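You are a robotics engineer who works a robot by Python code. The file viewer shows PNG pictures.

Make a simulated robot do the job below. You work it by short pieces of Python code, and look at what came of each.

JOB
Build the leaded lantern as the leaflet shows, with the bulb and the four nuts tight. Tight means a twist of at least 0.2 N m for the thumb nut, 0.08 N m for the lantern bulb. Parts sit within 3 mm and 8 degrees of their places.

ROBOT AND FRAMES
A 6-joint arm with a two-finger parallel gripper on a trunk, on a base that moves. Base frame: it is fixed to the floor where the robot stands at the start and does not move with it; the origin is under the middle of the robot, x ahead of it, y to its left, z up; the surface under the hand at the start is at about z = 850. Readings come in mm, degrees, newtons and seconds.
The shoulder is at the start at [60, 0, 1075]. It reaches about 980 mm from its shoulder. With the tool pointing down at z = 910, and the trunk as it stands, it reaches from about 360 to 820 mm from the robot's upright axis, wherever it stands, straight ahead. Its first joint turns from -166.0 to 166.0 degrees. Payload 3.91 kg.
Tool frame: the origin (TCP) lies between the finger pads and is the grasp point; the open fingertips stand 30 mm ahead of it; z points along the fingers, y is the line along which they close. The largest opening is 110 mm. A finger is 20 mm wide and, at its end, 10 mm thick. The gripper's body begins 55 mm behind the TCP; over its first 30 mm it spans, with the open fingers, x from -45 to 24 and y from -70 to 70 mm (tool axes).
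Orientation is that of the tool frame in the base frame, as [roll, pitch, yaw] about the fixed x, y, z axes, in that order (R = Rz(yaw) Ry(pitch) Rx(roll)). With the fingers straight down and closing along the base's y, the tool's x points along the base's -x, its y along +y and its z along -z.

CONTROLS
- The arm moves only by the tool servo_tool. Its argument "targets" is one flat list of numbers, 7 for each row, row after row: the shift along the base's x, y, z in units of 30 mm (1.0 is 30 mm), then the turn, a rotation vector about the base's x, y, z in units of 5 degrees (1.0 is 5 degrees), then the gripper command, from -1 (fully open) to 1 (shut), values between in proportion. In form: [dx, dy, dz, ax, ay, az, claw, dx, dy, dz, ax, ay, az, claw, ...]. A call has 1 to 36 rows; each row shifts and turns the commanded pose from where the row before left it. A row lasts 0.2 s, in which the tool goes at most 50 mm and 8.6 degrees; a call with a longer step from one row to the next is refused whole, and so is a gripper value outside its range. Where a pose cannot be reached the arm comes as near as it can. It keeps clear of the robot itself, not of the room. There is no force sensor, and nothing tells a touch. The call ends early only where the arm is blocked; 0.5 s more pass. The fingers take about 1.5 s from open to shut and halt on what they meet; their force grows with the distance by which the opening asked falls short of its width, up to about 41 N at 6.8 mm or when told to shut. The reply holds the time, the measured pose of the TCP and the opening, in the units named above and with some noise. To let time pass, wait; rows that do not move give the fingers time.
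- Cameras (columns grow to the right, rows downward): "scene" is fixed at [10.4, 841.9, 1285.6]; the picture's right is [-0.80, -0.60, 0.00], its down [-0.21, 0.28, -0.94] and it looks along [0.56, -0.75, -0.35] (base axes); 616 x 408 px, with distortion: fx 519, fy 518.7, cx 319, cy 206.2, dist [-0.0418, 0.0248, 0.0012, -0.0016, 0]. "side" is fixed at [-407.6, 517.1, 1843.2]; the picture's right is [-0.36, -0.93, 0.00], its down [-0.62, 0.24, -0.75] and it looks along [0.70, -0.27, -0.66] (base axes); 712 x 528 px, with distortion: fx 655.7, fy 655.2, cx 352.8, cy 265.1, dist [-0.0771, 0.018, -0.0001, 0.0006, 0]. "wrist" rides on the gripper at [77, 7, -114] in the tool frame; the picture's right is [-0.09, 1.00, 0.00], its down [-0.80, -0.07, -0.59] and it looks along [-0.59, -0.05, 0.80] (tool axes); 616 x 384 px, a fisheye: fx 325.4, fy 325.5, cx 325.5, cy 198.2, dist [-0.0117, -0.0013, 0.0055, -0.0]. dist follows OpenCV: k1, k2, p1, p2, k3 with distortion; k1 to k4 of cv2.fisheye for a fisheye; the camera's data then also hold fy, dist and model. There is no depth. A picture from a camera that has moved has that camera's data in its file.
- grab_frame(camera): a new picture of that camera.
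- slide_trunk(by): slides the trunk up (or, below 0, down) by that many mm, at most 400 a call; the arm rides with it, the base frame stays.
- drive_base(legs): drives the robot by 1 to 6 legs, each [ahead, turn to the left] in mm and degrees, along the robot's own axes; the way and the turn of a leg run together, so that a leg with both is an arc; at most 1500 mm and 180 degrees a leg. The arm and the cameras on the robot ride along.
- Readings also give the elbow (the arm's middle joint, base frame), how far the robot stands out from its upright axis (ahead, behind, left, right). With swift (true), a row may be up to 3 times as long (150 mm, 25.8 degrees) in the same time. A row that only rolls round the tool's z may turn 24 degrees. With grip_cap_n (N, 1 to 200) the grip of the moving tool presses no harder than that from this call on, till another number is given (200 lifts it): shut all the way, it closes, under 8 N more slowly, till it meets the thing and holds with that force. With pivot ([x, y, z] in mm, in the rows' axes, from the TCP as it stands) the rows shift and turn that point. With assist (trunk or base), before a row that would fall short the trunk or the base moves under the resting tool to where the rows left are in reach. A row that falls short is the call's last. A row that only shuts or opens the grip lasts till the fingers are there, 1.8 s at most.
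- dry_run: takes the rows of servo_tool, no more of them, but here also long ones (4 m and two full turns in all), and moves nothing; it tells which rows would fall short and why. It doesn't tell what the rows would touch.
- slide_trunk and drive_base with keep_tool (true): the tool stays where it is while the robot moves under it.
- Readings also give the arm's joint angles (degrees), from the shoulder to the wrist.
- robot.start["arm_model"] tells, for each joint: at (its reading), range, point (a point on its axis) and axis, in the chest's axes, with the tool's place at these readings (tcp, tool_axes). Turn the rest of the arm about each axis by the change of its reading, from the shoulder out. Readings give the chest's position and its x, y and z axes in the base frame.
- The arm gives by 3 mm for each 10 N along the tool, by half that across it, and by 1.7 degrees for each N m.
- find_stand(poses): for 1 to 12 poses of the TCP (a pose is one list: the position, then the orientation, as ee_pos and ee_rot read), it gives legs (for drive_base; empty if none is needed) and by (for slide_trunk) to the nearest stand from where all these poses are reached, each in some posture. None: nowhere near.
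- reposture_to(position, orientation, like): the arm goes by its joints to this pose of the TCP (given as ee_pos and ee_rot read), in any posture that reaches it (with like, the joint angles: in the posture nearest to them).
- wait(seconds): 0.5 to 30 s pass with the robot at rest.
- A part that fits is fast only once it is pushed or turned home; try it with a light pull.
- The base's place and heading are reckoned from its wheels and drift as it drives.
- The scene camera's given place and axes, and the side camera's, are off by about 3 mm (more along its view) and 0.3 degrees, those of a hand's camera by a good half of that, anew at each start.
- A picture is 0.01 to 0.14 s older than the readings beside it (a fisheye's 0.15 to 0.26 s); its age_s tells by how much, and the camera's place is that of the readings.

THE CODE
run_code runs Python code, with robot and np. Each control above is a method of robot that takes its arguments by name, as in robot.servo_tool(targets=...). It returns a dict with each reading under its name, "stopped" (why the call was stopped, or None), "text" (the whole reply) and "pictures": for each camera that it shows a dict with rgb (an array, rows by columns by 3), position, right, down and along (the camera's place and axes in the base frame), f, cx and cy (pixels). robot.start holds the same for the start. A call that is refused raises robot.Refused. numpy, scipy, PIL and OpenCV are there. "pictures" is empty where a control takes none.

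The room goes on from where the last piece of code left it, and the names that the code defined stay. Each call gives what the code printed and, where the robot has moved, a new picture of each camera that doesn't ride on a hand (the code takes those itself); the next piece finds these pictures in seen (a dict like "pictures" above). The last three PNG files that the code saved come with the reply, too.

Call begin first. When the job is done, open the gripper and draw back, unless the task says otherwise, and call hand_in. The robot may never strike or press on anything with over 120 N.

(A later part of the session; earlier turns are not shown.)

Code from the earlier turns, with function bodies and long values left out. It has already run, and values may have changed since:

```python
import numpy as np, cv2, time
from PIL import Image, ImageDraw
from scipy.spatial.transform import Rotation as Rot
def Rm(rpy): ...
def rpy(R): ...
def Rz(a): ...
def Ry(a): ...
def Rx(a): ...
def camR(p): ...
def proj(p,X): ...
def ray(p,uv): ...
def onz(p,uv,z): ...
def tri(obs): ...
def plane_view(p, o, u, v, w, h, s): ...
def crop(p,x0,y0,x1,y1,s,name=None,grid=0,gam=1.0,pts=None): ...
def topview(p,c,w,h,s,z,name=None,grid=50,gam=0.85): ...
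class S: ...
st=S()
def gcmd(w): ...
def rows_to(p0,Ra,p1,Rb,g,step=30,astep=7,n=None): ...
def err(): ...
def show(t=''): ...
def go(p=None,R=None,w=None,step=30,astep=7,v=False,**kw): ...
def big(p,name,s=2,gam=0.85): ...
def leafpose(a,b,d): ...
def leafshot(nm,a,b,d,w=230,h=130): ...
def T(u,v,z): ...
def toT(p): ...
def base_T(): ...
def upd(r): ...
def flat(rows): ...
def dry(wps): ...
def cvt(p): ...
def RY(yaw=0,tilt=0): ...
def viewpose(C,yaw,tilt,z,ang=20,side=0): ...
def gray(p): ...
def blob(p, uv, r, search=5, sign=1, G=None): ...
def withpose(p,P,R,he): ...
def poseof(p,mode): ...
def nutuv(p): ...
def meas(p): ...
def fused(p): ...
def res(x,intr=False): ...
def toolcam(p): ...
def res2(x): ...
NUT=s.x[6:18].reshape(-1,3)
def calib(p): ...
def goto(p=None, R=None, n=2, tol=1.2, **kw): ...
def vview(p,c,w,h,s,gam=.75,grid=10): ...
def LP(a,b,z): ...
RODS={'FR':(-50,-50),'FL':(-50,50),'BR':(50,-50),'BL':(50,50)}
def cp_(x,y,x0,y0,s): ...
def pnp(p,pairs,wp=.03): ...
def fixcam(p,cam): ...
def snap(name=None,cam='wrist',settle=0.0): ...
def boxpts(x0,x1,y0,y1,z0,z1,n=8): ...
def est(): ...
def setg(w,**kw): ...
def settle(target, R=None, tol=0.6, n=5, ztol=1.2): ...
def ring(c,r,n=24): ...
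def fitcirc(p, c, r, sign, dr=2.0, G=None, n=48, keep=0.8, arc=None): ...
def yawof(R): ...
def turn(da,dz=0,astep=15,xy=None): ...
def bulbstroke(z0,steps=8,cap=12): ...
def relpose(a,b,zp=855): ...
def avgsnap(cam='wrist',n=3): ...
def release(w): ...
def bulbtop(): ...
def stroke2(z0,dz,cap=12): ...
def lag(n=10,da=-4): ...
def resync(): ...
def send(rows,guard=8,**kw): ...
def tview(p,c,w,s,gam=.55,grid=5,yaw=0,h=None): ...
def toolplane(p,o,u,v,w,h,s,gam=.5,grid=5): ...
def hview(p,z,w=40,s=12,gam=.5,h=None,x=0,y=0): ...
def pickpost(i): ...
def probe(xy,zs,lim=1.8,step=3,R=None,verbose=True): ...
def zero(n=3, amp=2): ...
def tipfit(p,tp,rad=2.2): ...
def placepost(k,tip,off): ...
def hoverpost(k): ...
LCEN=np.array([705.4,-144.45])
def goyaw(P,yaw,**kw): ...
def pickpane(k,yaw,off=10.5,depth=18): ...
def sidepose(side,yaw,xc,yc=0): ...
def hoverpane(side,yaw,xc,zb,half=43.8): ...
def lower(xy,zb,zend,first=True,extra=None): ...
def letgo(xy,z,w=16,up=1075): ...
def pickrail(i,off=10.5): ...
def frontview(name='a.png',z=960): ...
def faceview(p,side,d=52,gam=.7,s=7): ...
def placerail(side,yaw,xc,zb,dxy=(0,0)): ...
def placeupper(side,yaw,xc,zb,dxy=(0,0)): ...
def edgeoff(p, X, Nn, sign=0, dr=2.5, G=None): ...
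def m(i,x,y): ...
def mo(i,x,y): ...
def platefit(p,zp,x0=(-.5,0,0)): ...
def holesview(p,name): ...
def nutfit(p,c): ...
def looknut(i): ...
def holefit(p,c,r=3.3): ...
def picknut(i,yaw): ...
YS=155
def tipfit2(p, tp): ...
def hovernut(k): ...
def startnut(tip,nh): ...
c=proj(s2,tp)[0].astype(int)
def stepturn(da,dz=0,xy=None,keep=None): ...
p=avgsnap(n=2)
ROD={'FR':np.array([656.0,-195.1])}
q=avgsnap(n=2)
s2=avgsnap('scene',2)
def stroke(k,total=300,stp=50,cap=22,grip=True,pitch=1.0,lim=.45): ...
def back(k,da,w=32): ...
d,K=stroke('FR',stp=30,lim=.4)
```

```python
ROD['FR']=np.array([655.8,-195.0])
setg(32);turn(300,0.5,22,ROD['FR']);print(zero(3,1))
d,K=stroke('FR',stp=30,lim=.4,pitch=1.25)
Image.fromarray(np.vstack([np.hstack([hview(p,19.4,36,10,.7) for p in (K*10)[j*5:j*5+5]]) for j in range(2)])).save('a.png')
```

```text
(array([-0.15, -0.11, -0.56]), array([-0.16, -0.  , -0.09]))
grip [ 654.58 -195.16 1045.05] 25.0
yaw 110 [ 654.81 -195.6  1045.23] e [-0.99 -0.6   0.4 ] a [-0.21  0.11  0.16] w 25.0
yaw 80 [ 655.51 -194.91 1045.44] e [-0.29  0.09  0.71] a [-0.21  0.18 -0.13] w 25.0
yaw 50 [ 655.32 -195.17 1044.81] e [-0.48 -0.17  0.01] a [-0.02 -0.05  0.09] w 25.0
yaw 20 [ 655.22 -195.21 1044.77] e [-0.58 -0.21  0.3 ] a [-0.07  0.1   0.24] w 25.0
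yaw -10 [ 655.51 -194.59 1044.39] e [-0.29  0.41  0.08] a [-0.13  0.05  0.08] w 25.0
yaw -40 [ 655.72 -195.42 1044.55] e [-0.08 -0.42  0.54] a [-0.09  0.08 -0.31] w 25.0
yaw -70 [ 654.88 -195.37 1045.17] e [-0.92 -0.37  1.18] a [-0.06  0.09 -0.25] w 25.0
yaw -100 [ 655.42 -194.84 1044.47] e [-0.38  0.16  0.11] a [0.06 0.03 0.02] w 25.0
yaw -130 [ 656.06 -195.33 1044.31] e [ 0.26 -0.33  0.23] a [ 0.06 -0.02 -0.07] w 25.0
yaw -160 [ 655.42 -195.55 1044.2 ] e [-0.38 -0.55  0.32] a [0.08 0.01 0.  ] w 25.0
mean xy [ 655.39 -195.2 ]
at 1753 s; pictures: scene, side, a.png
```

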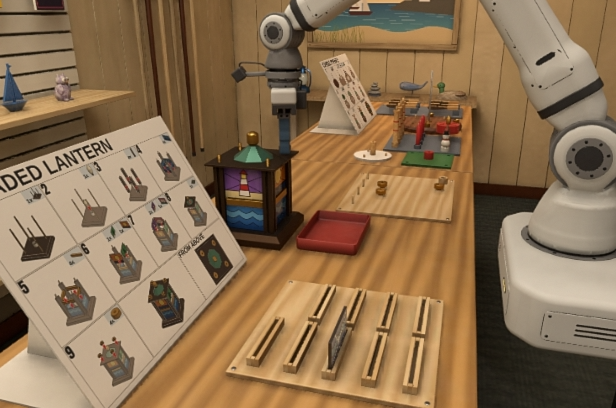

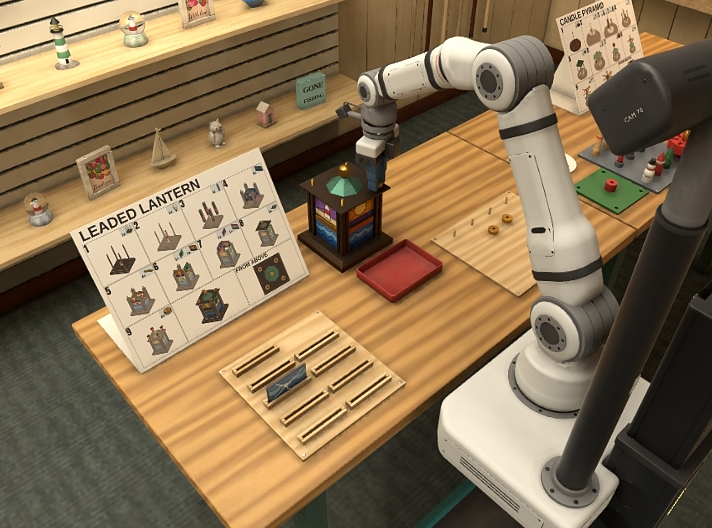

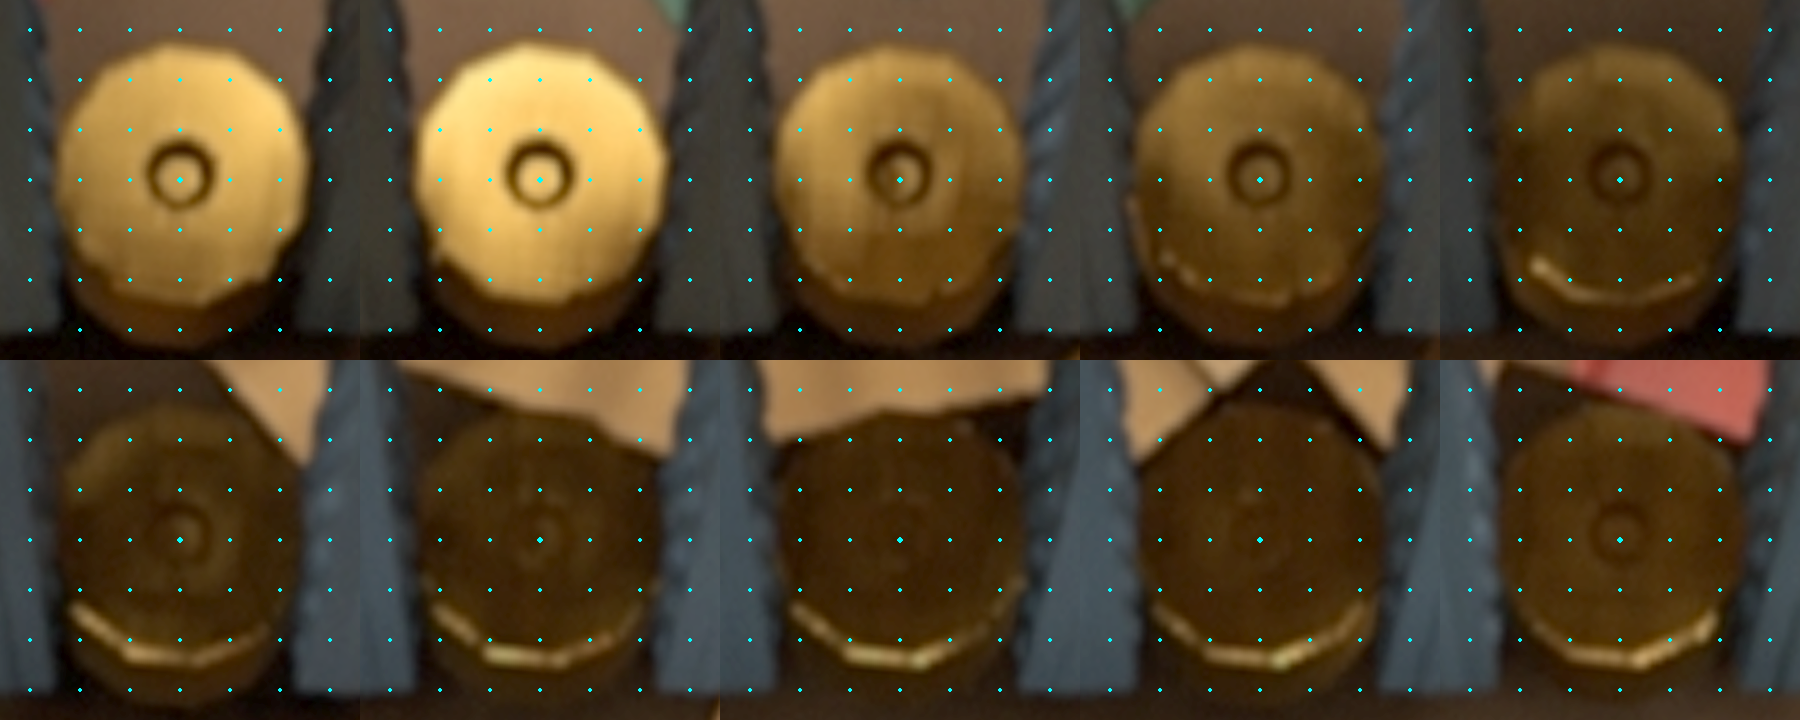

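```python
ROD['FR']=np.array([655.6,-195.1])
setg(32);turn(300,1044.8-st.cp[2],22,ROD['FR']);print(zero(3,1))
d,K=stroke('FR',stp=20,lim=.4,pitch=1.0)
Image.fromarray(np.vstack([np.hstack([hview(p,19.4,36,10,.7) for p in (K*15)[j*5:j*5+5]]) for j in range(3)])).save('a.png')
s2=avgsnap('scene',2);crop(s2,c[0]-30,c[1]-30,c[0]+30,c[1]+30,14,'b.png',0,.7)
```

```text
(array([0.73, 0.49, 0.63]), array([-0.13,  0.01, -0.11]))
grip [ 655.57 -194.94 1044.38] 24.9
yaw 120 [ 656.14 -194.62 1044.86] e [0.54 0.48 0.36] a [0.02 0.16 0.15] w 24.9
yaw 100 [ 656.02 -195.09 1044.18] e [ 0.42  0.01 -0.24] a [0.04 0.11 0.13] w 24.9
yaw 80 [ 655.41 -194.74 1043.84] e [-0.19  0.36 -0.14] a [0.09 0.09 0.21] w 24.9
yaw 60 [ 655.81 -194.31 1044.12] e [0.21 0.79 0.52] a [0.17 0.07 0.23] w 24.9
yaw 40 [ 655.9  -194.38 1043.92] e [0.3  0.72 0.31] a [ 0.24 -0.15  0.13] w 24.9
yaw 20 [ 655.65 -193.97 1043.81] e [0.05 1.13 0.3 ] a [-0.03  0.06  0.15] w 24.8
yaw 0 [ 655.34 -194.24 1044.13] e [-0.26  0.86  0.74] a [ 0.03 -0.05  0.39] w 24.8
yaw -20 [ 655.66 -194.53 1043.63] e [0.06 0.57 0.09] a [-0.03  0.04  0.1 ] w 24.8
yaw -40 [ 655.73 -194.96 1043.43] e [0.13 0.14 0.13] a [-0.07  0.    0.14] w 24.8
yaw -60 [ 655.5  -194.57 1043.78] e [-0.1   0.53  0.7 ] a [-0.03 -0.04  0.1 ] w 24.8
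yaw -80 [ 655.33 -195.57 1042.93] e [-0.27 -0.47 -0.28] a [-0.05  0.07  0.02] w 23.5
yaw -100 [ 655.26 -194.97 1043.75] e [-0.34  0.13  1.01] a [0.   0.02 0.19] w 23.5
yaw -120 [ 655.37 -194.73 1043.04] e [-0.23  0.37 -0.02] a [ 0.19 -0.03  0.06] w 23.5
yaw -140 [ 655.26 -195.32 1043.07] e [-0.34 -0.22  0.32] a [ 0.12 -0.16  0.04] w 23.5
yaw -160 [ 655.59 -195.49 1042.91] e [-0.01 -0.39  0.27] a [ 0.14 -0.1   0.15] w 23.5
mean xy [ 655.6  -194.77]
at 1782 s; pictures: scene, side, a.png, b.png
```

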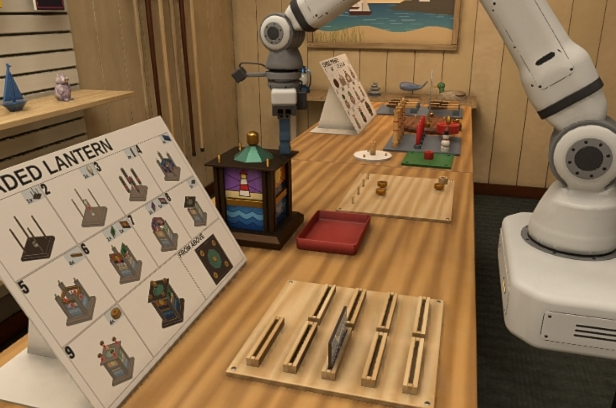

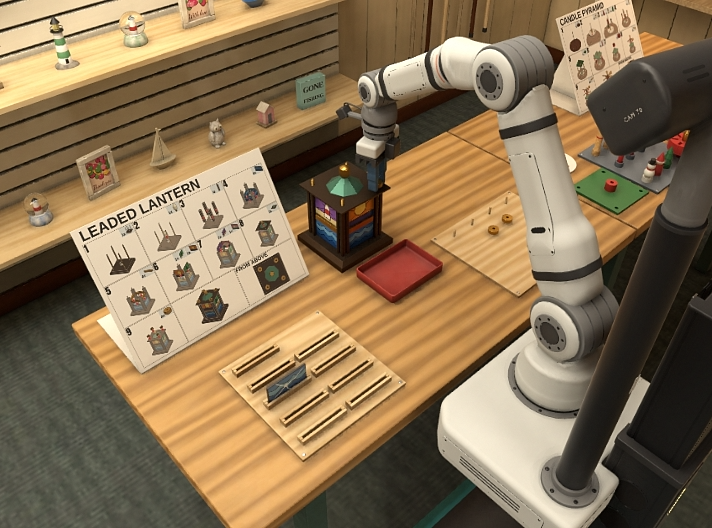

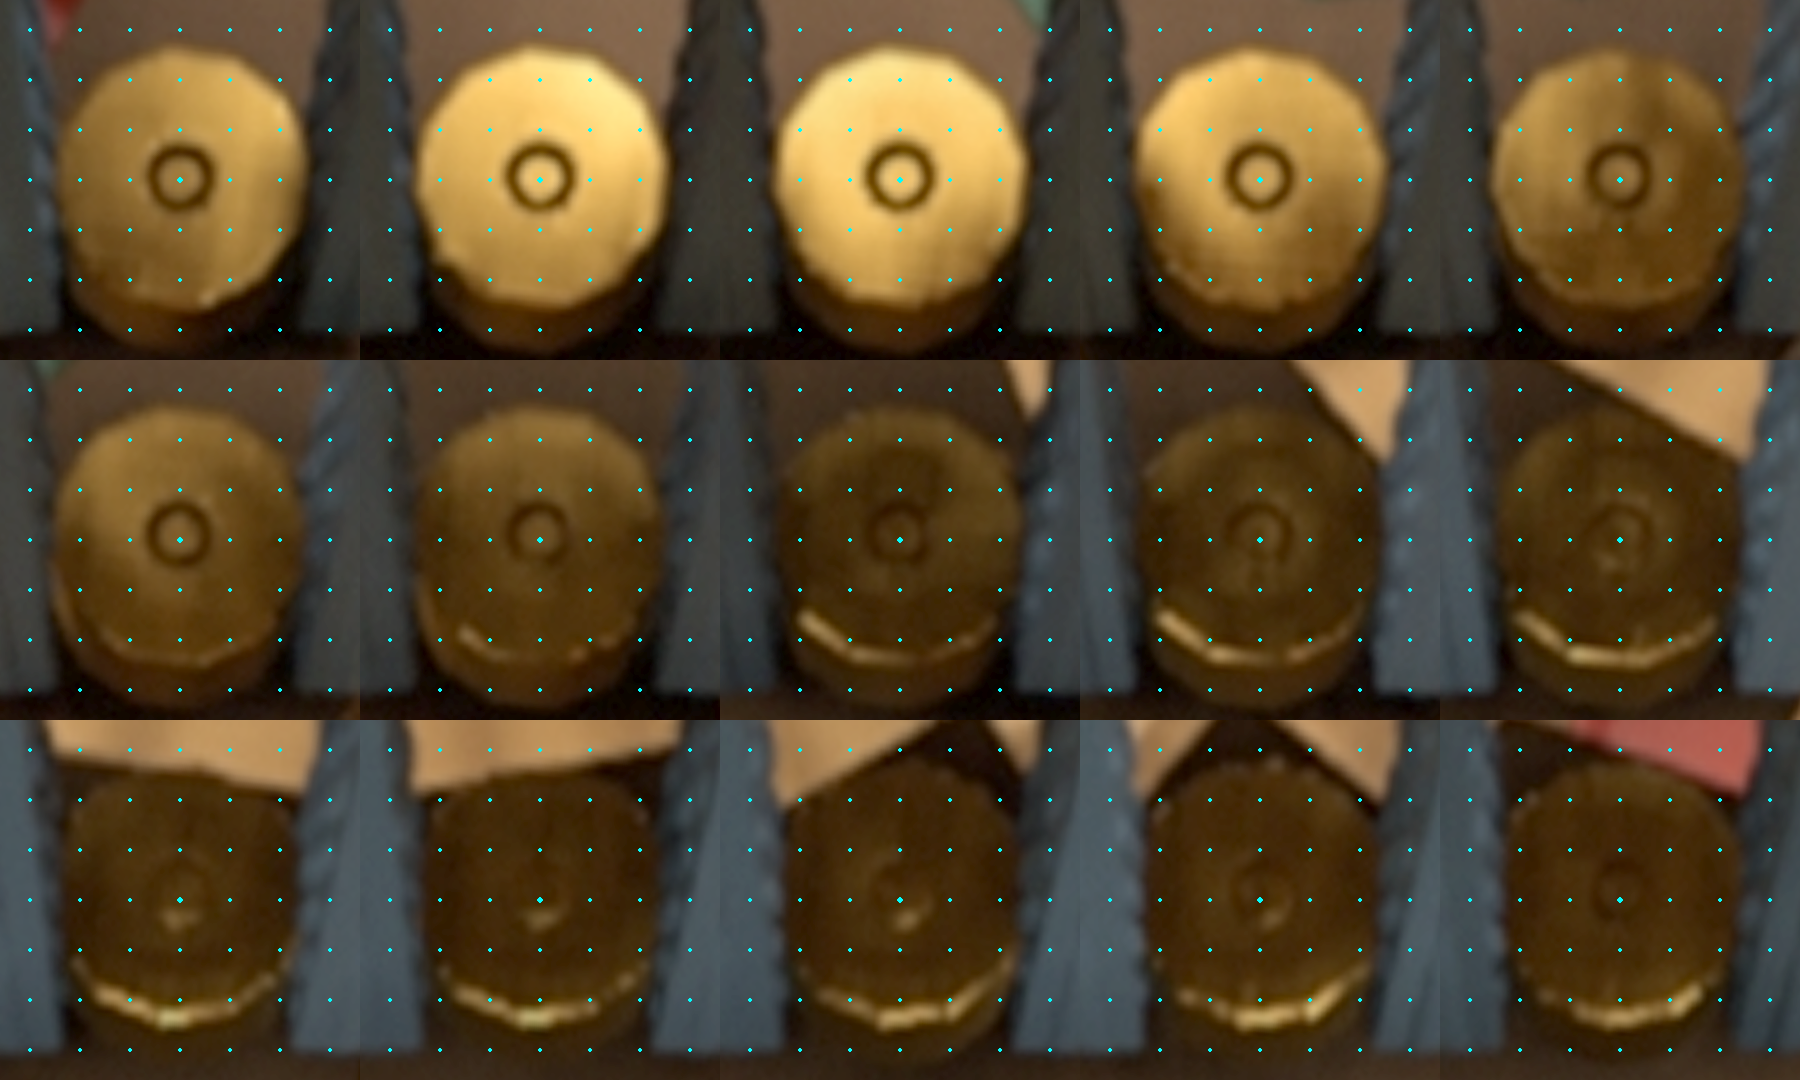

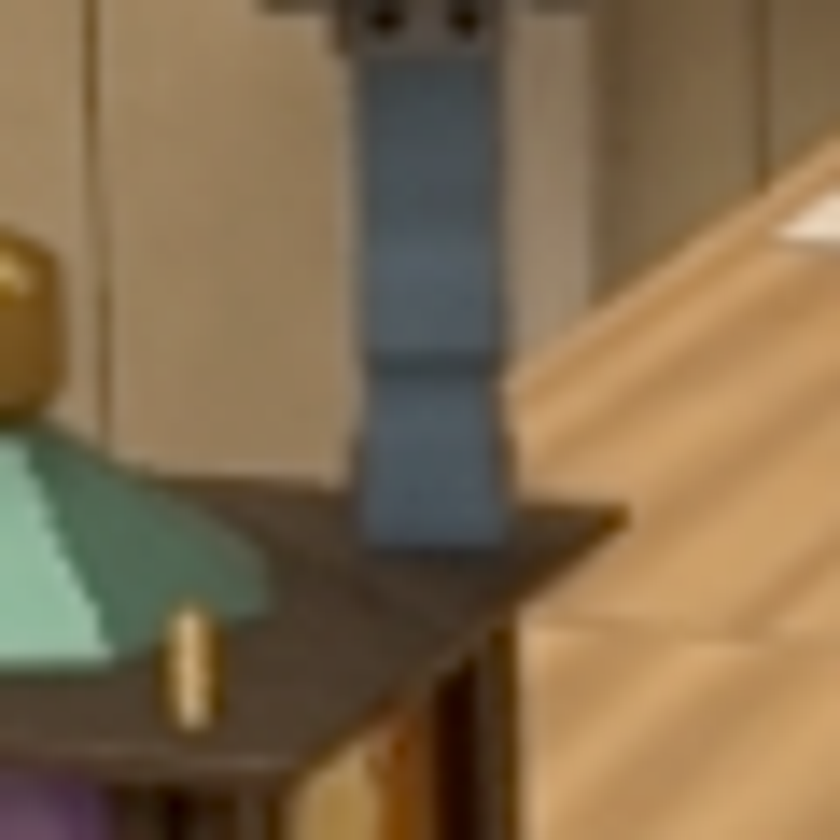

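```python
ROD['FR']=np.array([655.6,-194.9])
setg(32);turn(300,1044.0-st.cp[2],22,ROD['FR']);print(zero(3,1))
q=avgsnap(n=3);print(q['P'],holefit(toolcam(q),[0,0,19.4]))
s2=avgsnap('scene',4);crop(s2,c[0]-20,c[1]-20,c[0]+20,c[1]+20,22,'b.png',0,.6)
Image.fromarray(hview(q,19.4,50,16,.6)).save('a.png')
print(proj(s2,np.array([[655.6,-194.9,z] for z in (1010.6,1015,1020,1025)]))-(c-20))
```

```text
(array([-0.02, -0.06, -0.41]), array([-0.09,  0.1 ,  0.29]))
[ 655.58 -194.96 1044.2 ] (array([ 0.23, -0.56, 19.4 ]), np.float64(3.382204693065178), np.float64(0.05434949144523028), np.float64(1.0))
[[20.81 27.44]
 [20.76 25.36]
 [20.71 22.98]
 [20.65 20.6 ]]
at 1792 s; pictures: scene, side, b.png, a.png
```

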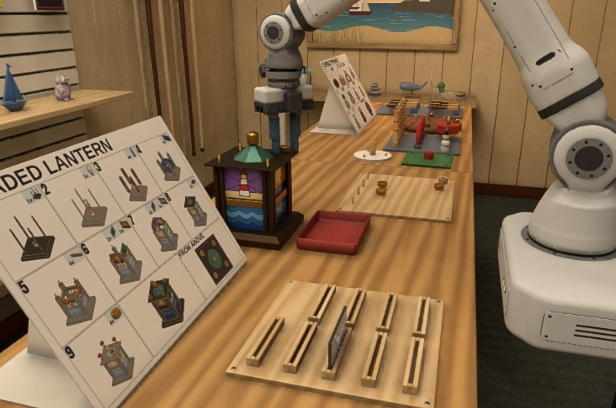

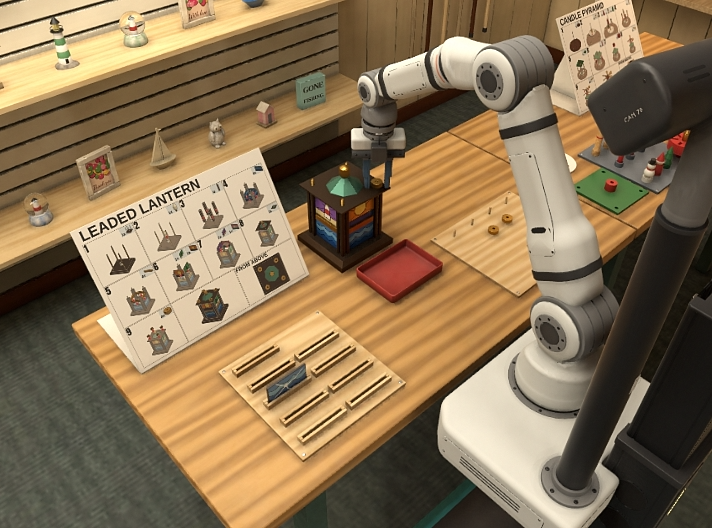

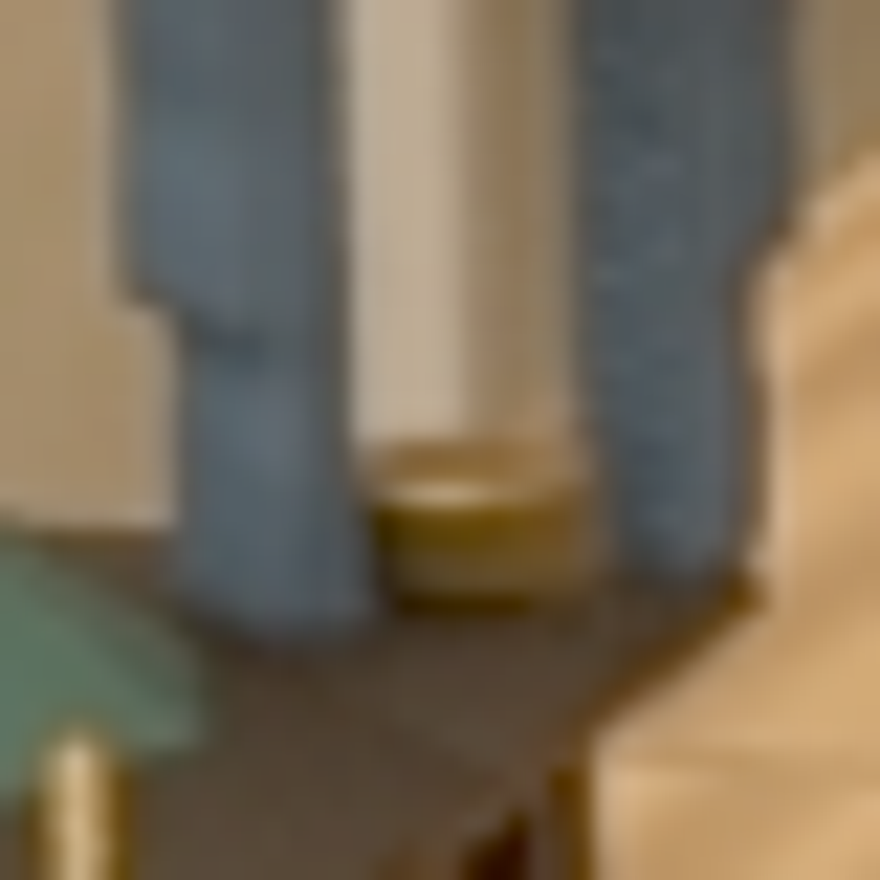

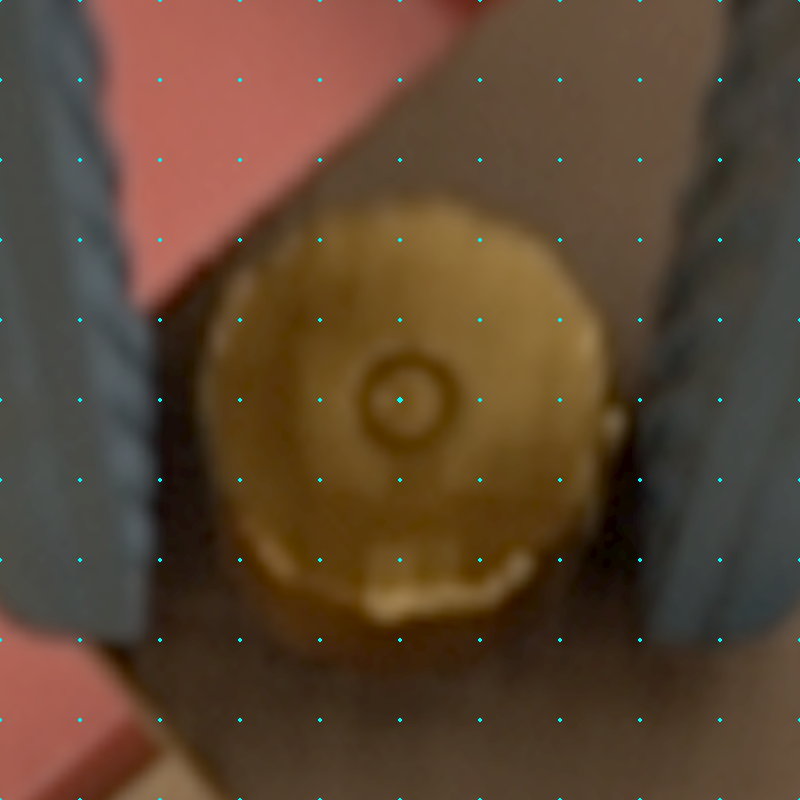

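```python
d,K=stroke('FR',stp=20,lim=.5,pitch=1.2)
Image.fromarray(np.vstack([np.hstack([hview(p,19.4,36,10,.7) for p in (K*15)[j*5:j*5+5]]) for j in range(3)])).save('a.png')
```

```text
grip [ 656.01 -194.7  1044.  ] 25.0
yaw 120 [ 655.21 -194.81 1044.05] e [-0.39  0.09  0.36] a [ 0.03 -0.05 -0.16] w 24.4
yaw 100 [ 655.33 -194.04 1043.88] e [-0.27  0.86  0.27] a [ 0.13 -0.23  0.05] w 23.1
yaw 80 [ 654.96 -194.9  1043.66] e [-0.64  0.    0.2 ] a [ 0.11 -0.23  0.22] w 23.1
yaw 60 [ 655.14 -195.02 1043.96] e [-0.46 -0.12  0.69] a [ 0.13 -0.35  0.1 ] w 23.1
yaw 40 [ 655.61 -195.48 1043.76] e [ 0.01 -0.58  0.38] a [-0.06 -0.24  0.16] w 23.4
yaw 20 [ 655.37 -195.28 1043.41] e [-0.23 -0.38  0.11] a [-0.14 -0.28  0.27] w 23.7
yaw 0 [ 654.56 -195.12 1043.71] e [-1.04 -0.22  0.65] a [-0.13 -0.15  0.19] w 25.0
yaw -20 [ 655.09 -194.19 1043.02] e [-0.51  0.71 -0.12] a [-0.04 -0.01 -0.11] w 23.7
yaw -40 [ 654.69 -194.83 1044.01] e [-0.91  0.07  1.25] a [0.07 0.01 0.1 ] w 24.7
yaw -60 [ 654.91 -195.39 1043.5 ] e [-0.69 -0.49  0.3 ] a [ 0.09 -0.02  0.13] w 24.6
yaw -80 [ 656.19 -196.17 1043.68] e [ 0.59 -1.27  0.6 ] a [0.01 0.26 0.38] w 24.2
yaw -100 [ 655.92 -196.18 1043.03] e [ 0.32 -1.28 -0.1 ] a [ 0.17  0.25 -0.07] w 24.7
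yaw -120 [ 656.52 -195.89 1043.44] e [ 0.92 -0.99  0.67] a [-0.12  0.18  0.1 ] w 23.5
yaw -140 [ 655.9  -195.6  1043.45] e [ 0.3  -0.7   0.59] a [0.09 0.33 0.01] w 25.1
yaw -160 [ 655.26 -195.03 1042.85] e [-0.34 -0.13 -0.06] a [0.26 0.37 0.03] w 23.7
mean xy [ 655.38 -195.2 ]
at 1815 s; pictures: scene, side, a.png
```

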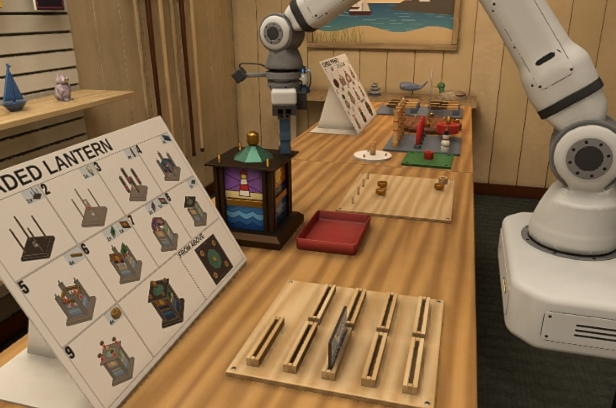

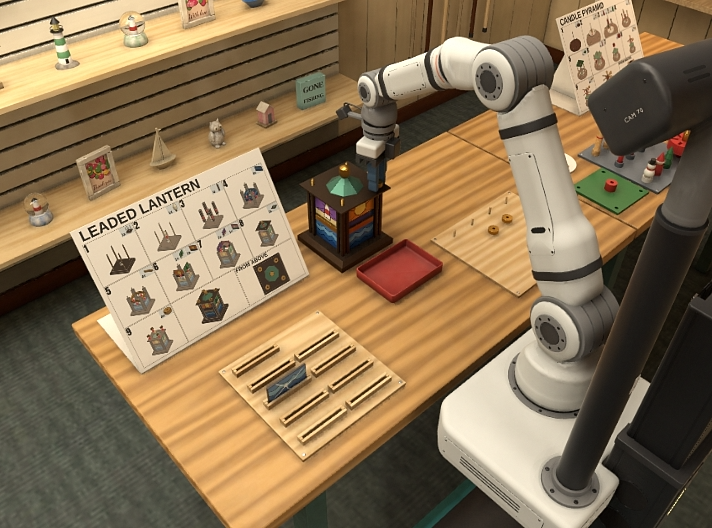

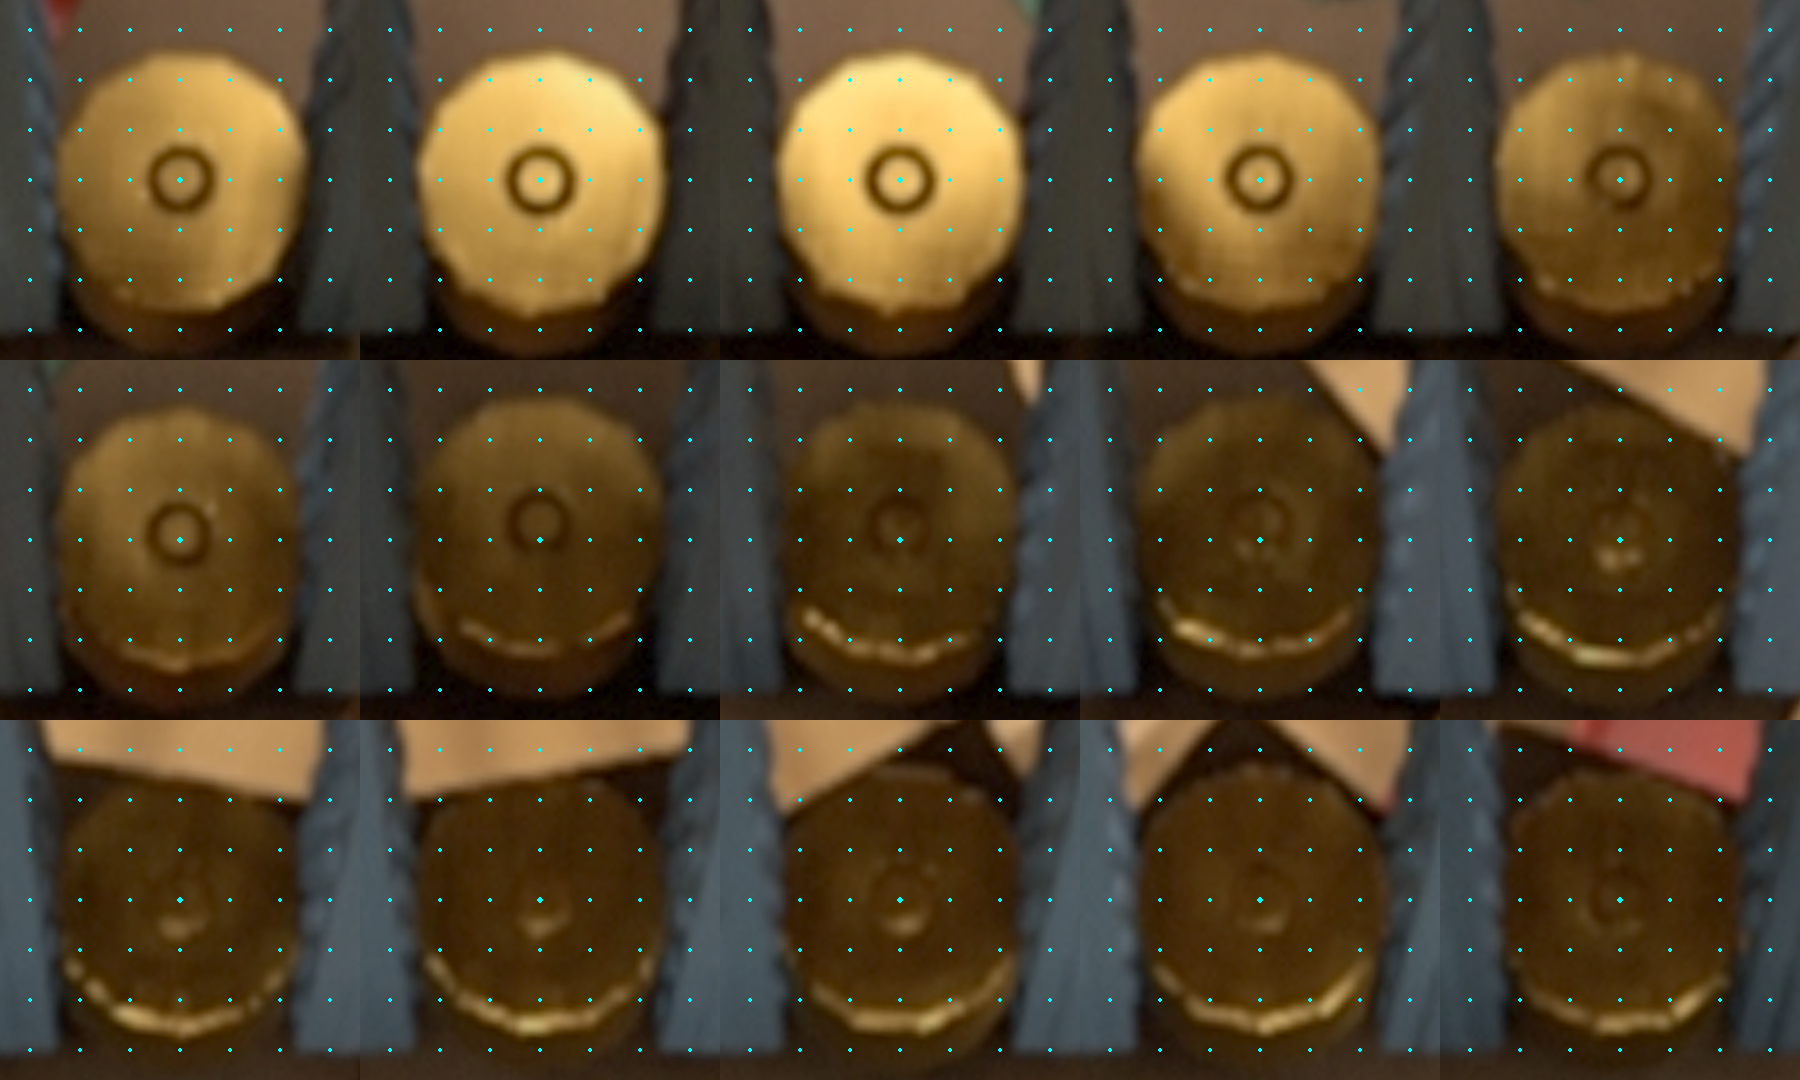

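```python
setg(32);turn(300,1043.8-st.cp[2],22,ROD['FR']);print(zero(3,1))
b=lag(10,-4)
setg(0,grip_cap_n=25);print(st.w)
def lag2(n=15,da=-4):
    o=[]
    for i in range(n):
        turn(da,0,4);p=snap();e=Rot.from_matrix(p['R']@st.cR.T).as_rotvec(degrees=True)[2];o.append((e,st.w))
    o=np.array(o);print(o[:,0],o[:,1],'mean %.3f +- %.3f'%(o[:,0].mean(),o[:,0].std()/n**.5));return o
l=lag(16,-4);print('torque',(l-b)/1.7,st.w)
```

```text
(array([-0.25,  0.39,  0.75]), array([0.2 , 0.01, 0.13]))
[-0.03 -0.08 -0.08 -0.04 -0.2   0.05 -0.06 -0.11 -0.27  0.2 ] [-1.42 -1.34 -1.38 -0.35 -0.28 -0.26 -0.17 -1.2  -1.17 -2.03] mean -0.062 +- 0.039
24.2
[ 0.57  0.71  0.36  0.46  0.45  0.02 -0.05 -0.15 -0.06  0.35  0.54  0.62  0.71  0.81  1.02  0.78] [-1.42 -1.63 -1.62 -1.37 -1.99 -0.44 -1.28 -1.28  0.01 -1.18 -2.01 -2.04 -1.97 -1.84 -2.14 -1.59] mean 0.447 +- 0.084
torque 0.2994396386927756 23.8
at 1851 s; pictures: scene, side
```

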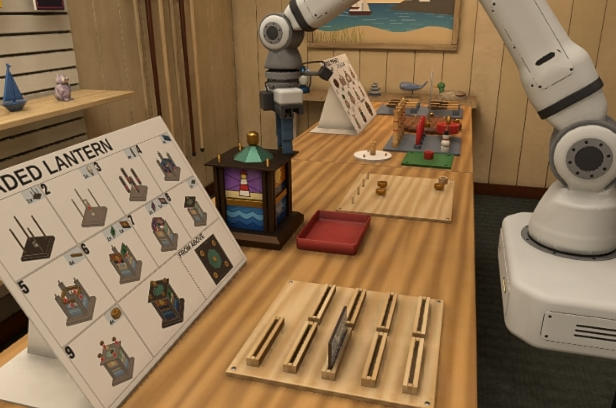

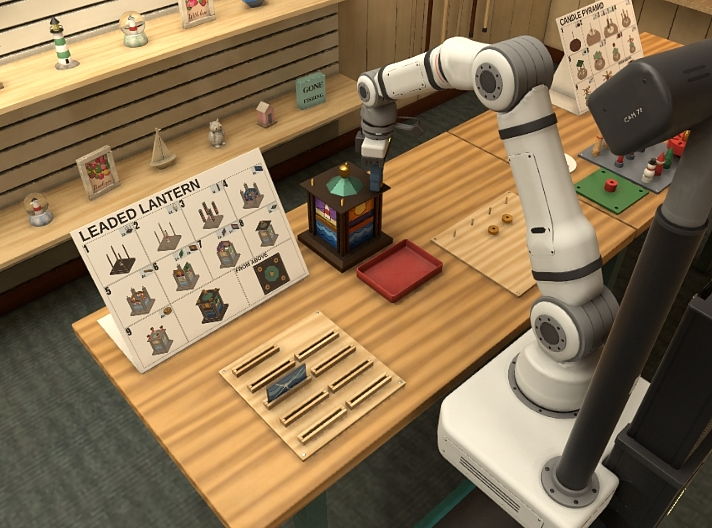

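```python
setg(32);go([st.cp[0],st.cp[1],1075],step=8,grip_cap_n=200);go([st.cp[0],st.cp[1],1125])
goyaw([640,-150,1125],0);p=avgsnap(n=2);big(p,'a.png')
def roofview(p,z=1010.6,w=160,s=6): return tview(p,np.r_[LCEN[:2],z],w,s,.7)
for k in RODS: print(k,LP(*RODS[k],1025))
Image.fromarray(np.hstack([tview(p,LP(*RODS[k],1025),20,20,.7) for k in RODS])).save('b.png')
f=looknut(3)
```

```text
FR [ 656.04 -195.08 1025.  ]
FL [ 654.77  -95.09 1025.  ]
BR [ 756.03 -193.81 1025.  ]
BL [ 754.76  -93.82 1025.  ]
[(array([ 351.8 , -508.2 ,  871.35]), np.float64(-6.064249794586803), np.float64(0.18777081154180705)), (array([ 352.89, -509.77,  871.35]), np.float64(14.459511575914744), np.float64(0.11043377476477606))]
at 1864 s; pictures: scene, side, a.png, b.png, c.png
```

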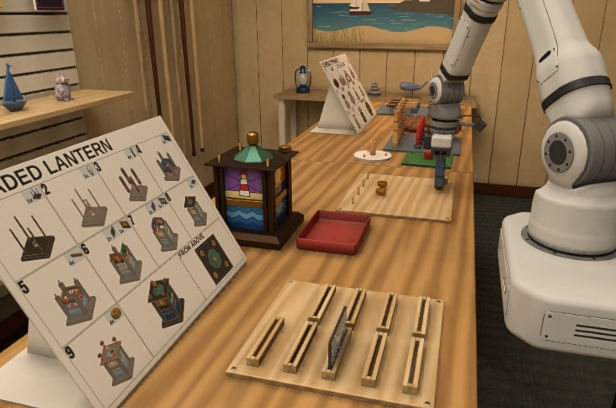

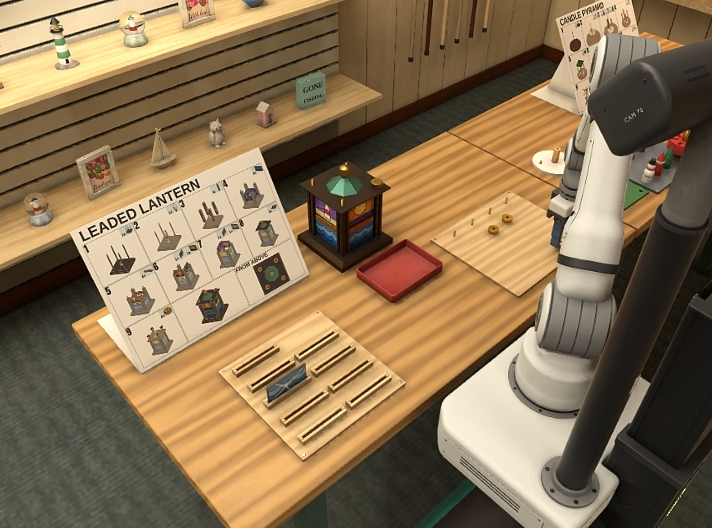

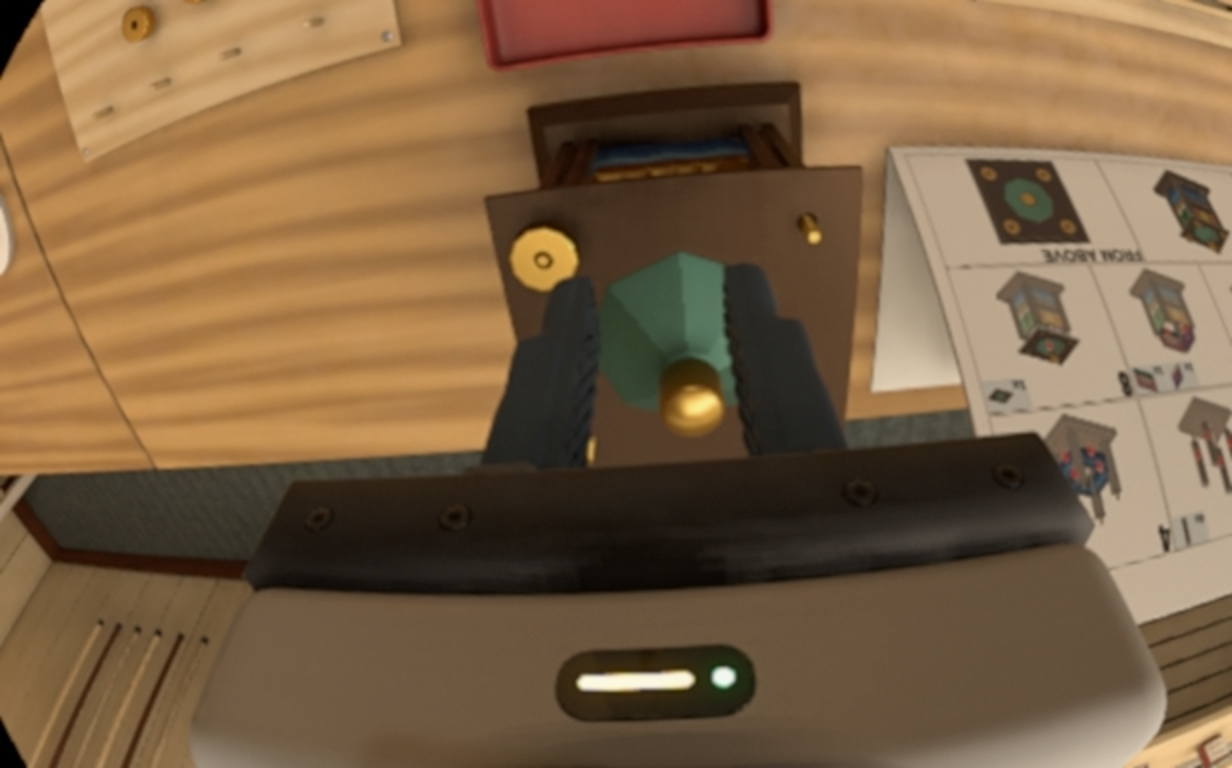

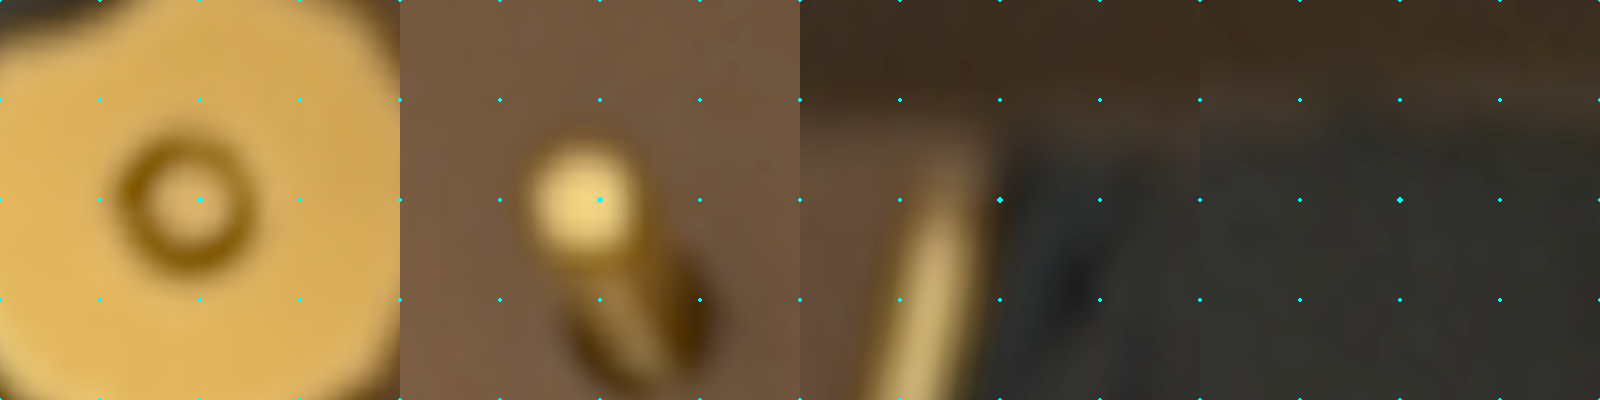

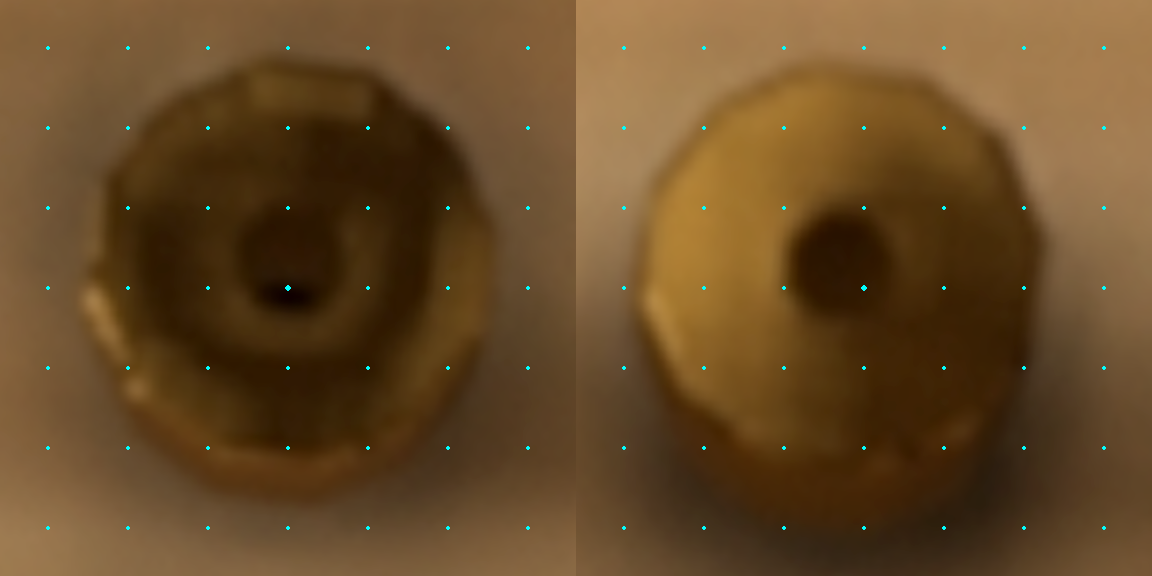

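```python
NUT[3][:2]=[353.9,-508.3]
setg(35)
NH,d=picknut(3,-8);print(NH)
```

```text
(array([ 0.83, -0.54, -0.33]), array([-0.07,  0.19,  0.04]))
grip [ 352.78 -508.27  890.8 ] 23.1
[(array([ 0.01, -0.18, 19.1 ]), np.float64(3.2633278233828067), np.float64(0.09127148846787224), np.float64(1.0)), (array([-0.93,  0.19, 19.1 ]), np.float64(3.236223908828908), np.float64(0.09160309199854028), np.float64(0.8125)), (array([-0.8 ,  0.26, 19.1 ]), np.float64(3.4466198494646143), np.float64(0.14476278621454663), np.float64(0.6041666666666666))] 23.1
[-0.8   0.26 19.1 ]
at 1883 s; pictures: scene, side, a.png
```

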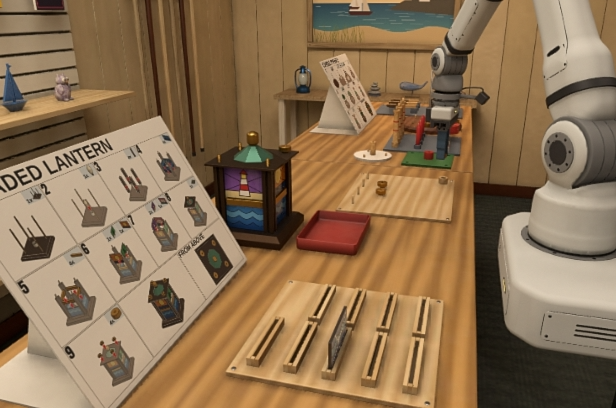

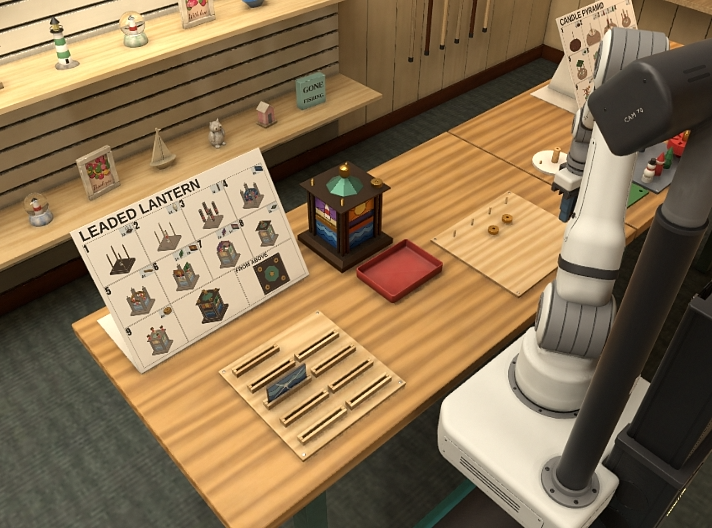

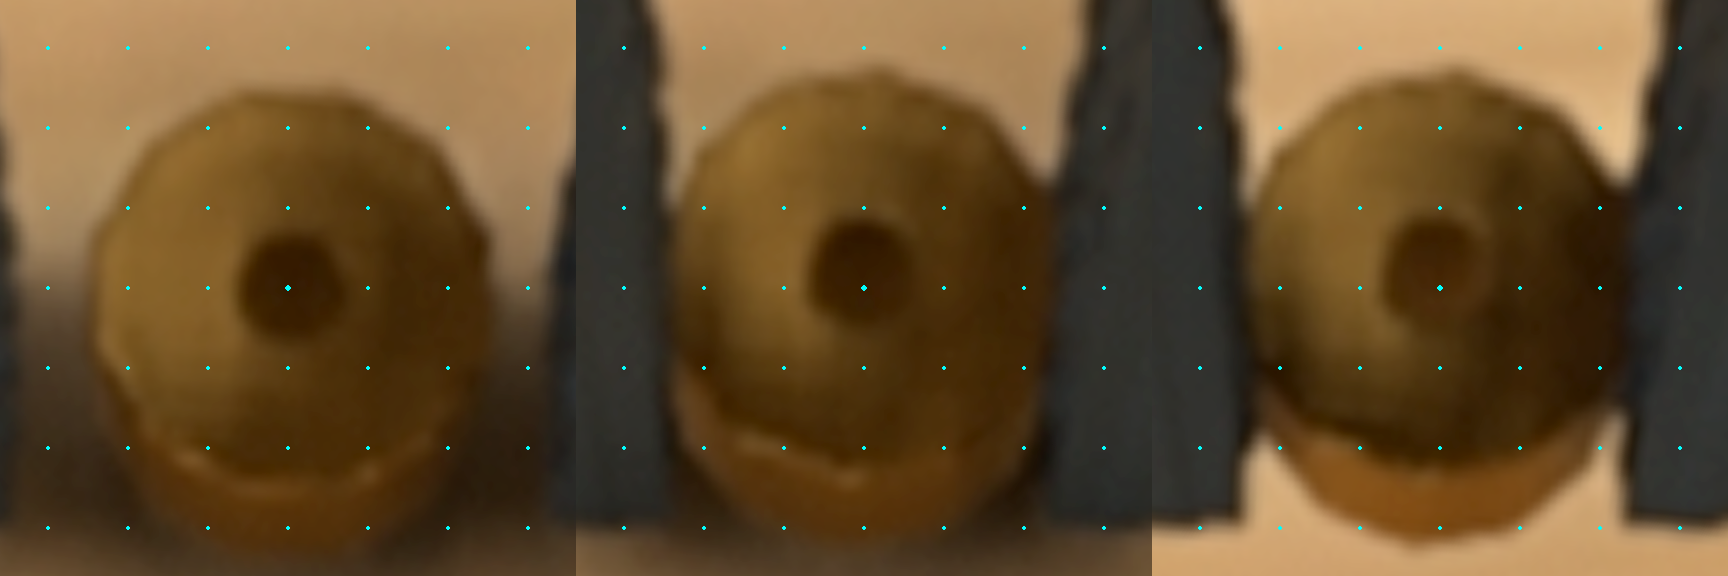

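```python
NH=np.array([-0.9,0.2,19.1])
s1=avgsnap('scene',2);s2=avgsnap('side',2)
from scipy.optimize import least_squares
r=least_squares(lambda X:np.r_[proj(s1,X)[0]-[160,116.5],proj(s2,X)[0]-[259,148]],[750,0,1110]);print(r.x,r.fun)
go([st.cp[0],st.cp[1],1120],step=30)
tp=LP(*RODS['BL'],1025)
go([680,-200,1130],RY(70),step=35);goto([tp[0],tp[1]-20,1130],RY(YS),step=30);show()
R=RY(YS);ps=[]
for dx,dy,z in[(22,0,1080),(22,6,1078),(22,-6,1078)]:
    P=tp-R@np.array([dx,dy,0]);goto([P[0],P[1],z],step=12);ps.append(snap(settle=.5))
Image.fromarray(np.hstack([tview(p,tp,20,20,.8) for p in ps])).save('c.png');big(ps[0],'b.png');show()
```

```text
[ 816.41   -5.75 1111.5 ] [ 0.07  0.06 -0.07 -0.08]
 p [ 755.88 -115.24 1129.1 ] e [ 0.91 -1.01 -0.68] a [ 0.22  0.23 -0.1 ] w 23.1 q [   0   39    0   62    0   80 -154] t 1892.6
 p [ 732.51  -88.38 1078.1 ] e [ 0.24  0.98 -0.08] a [-0.18  0.08 -0.3 ] w 23.1 q [  -3   36    0   74    0   70 -152] t 1897.2
at 1897 s; pictures: scene, side, c.png, b.png
```

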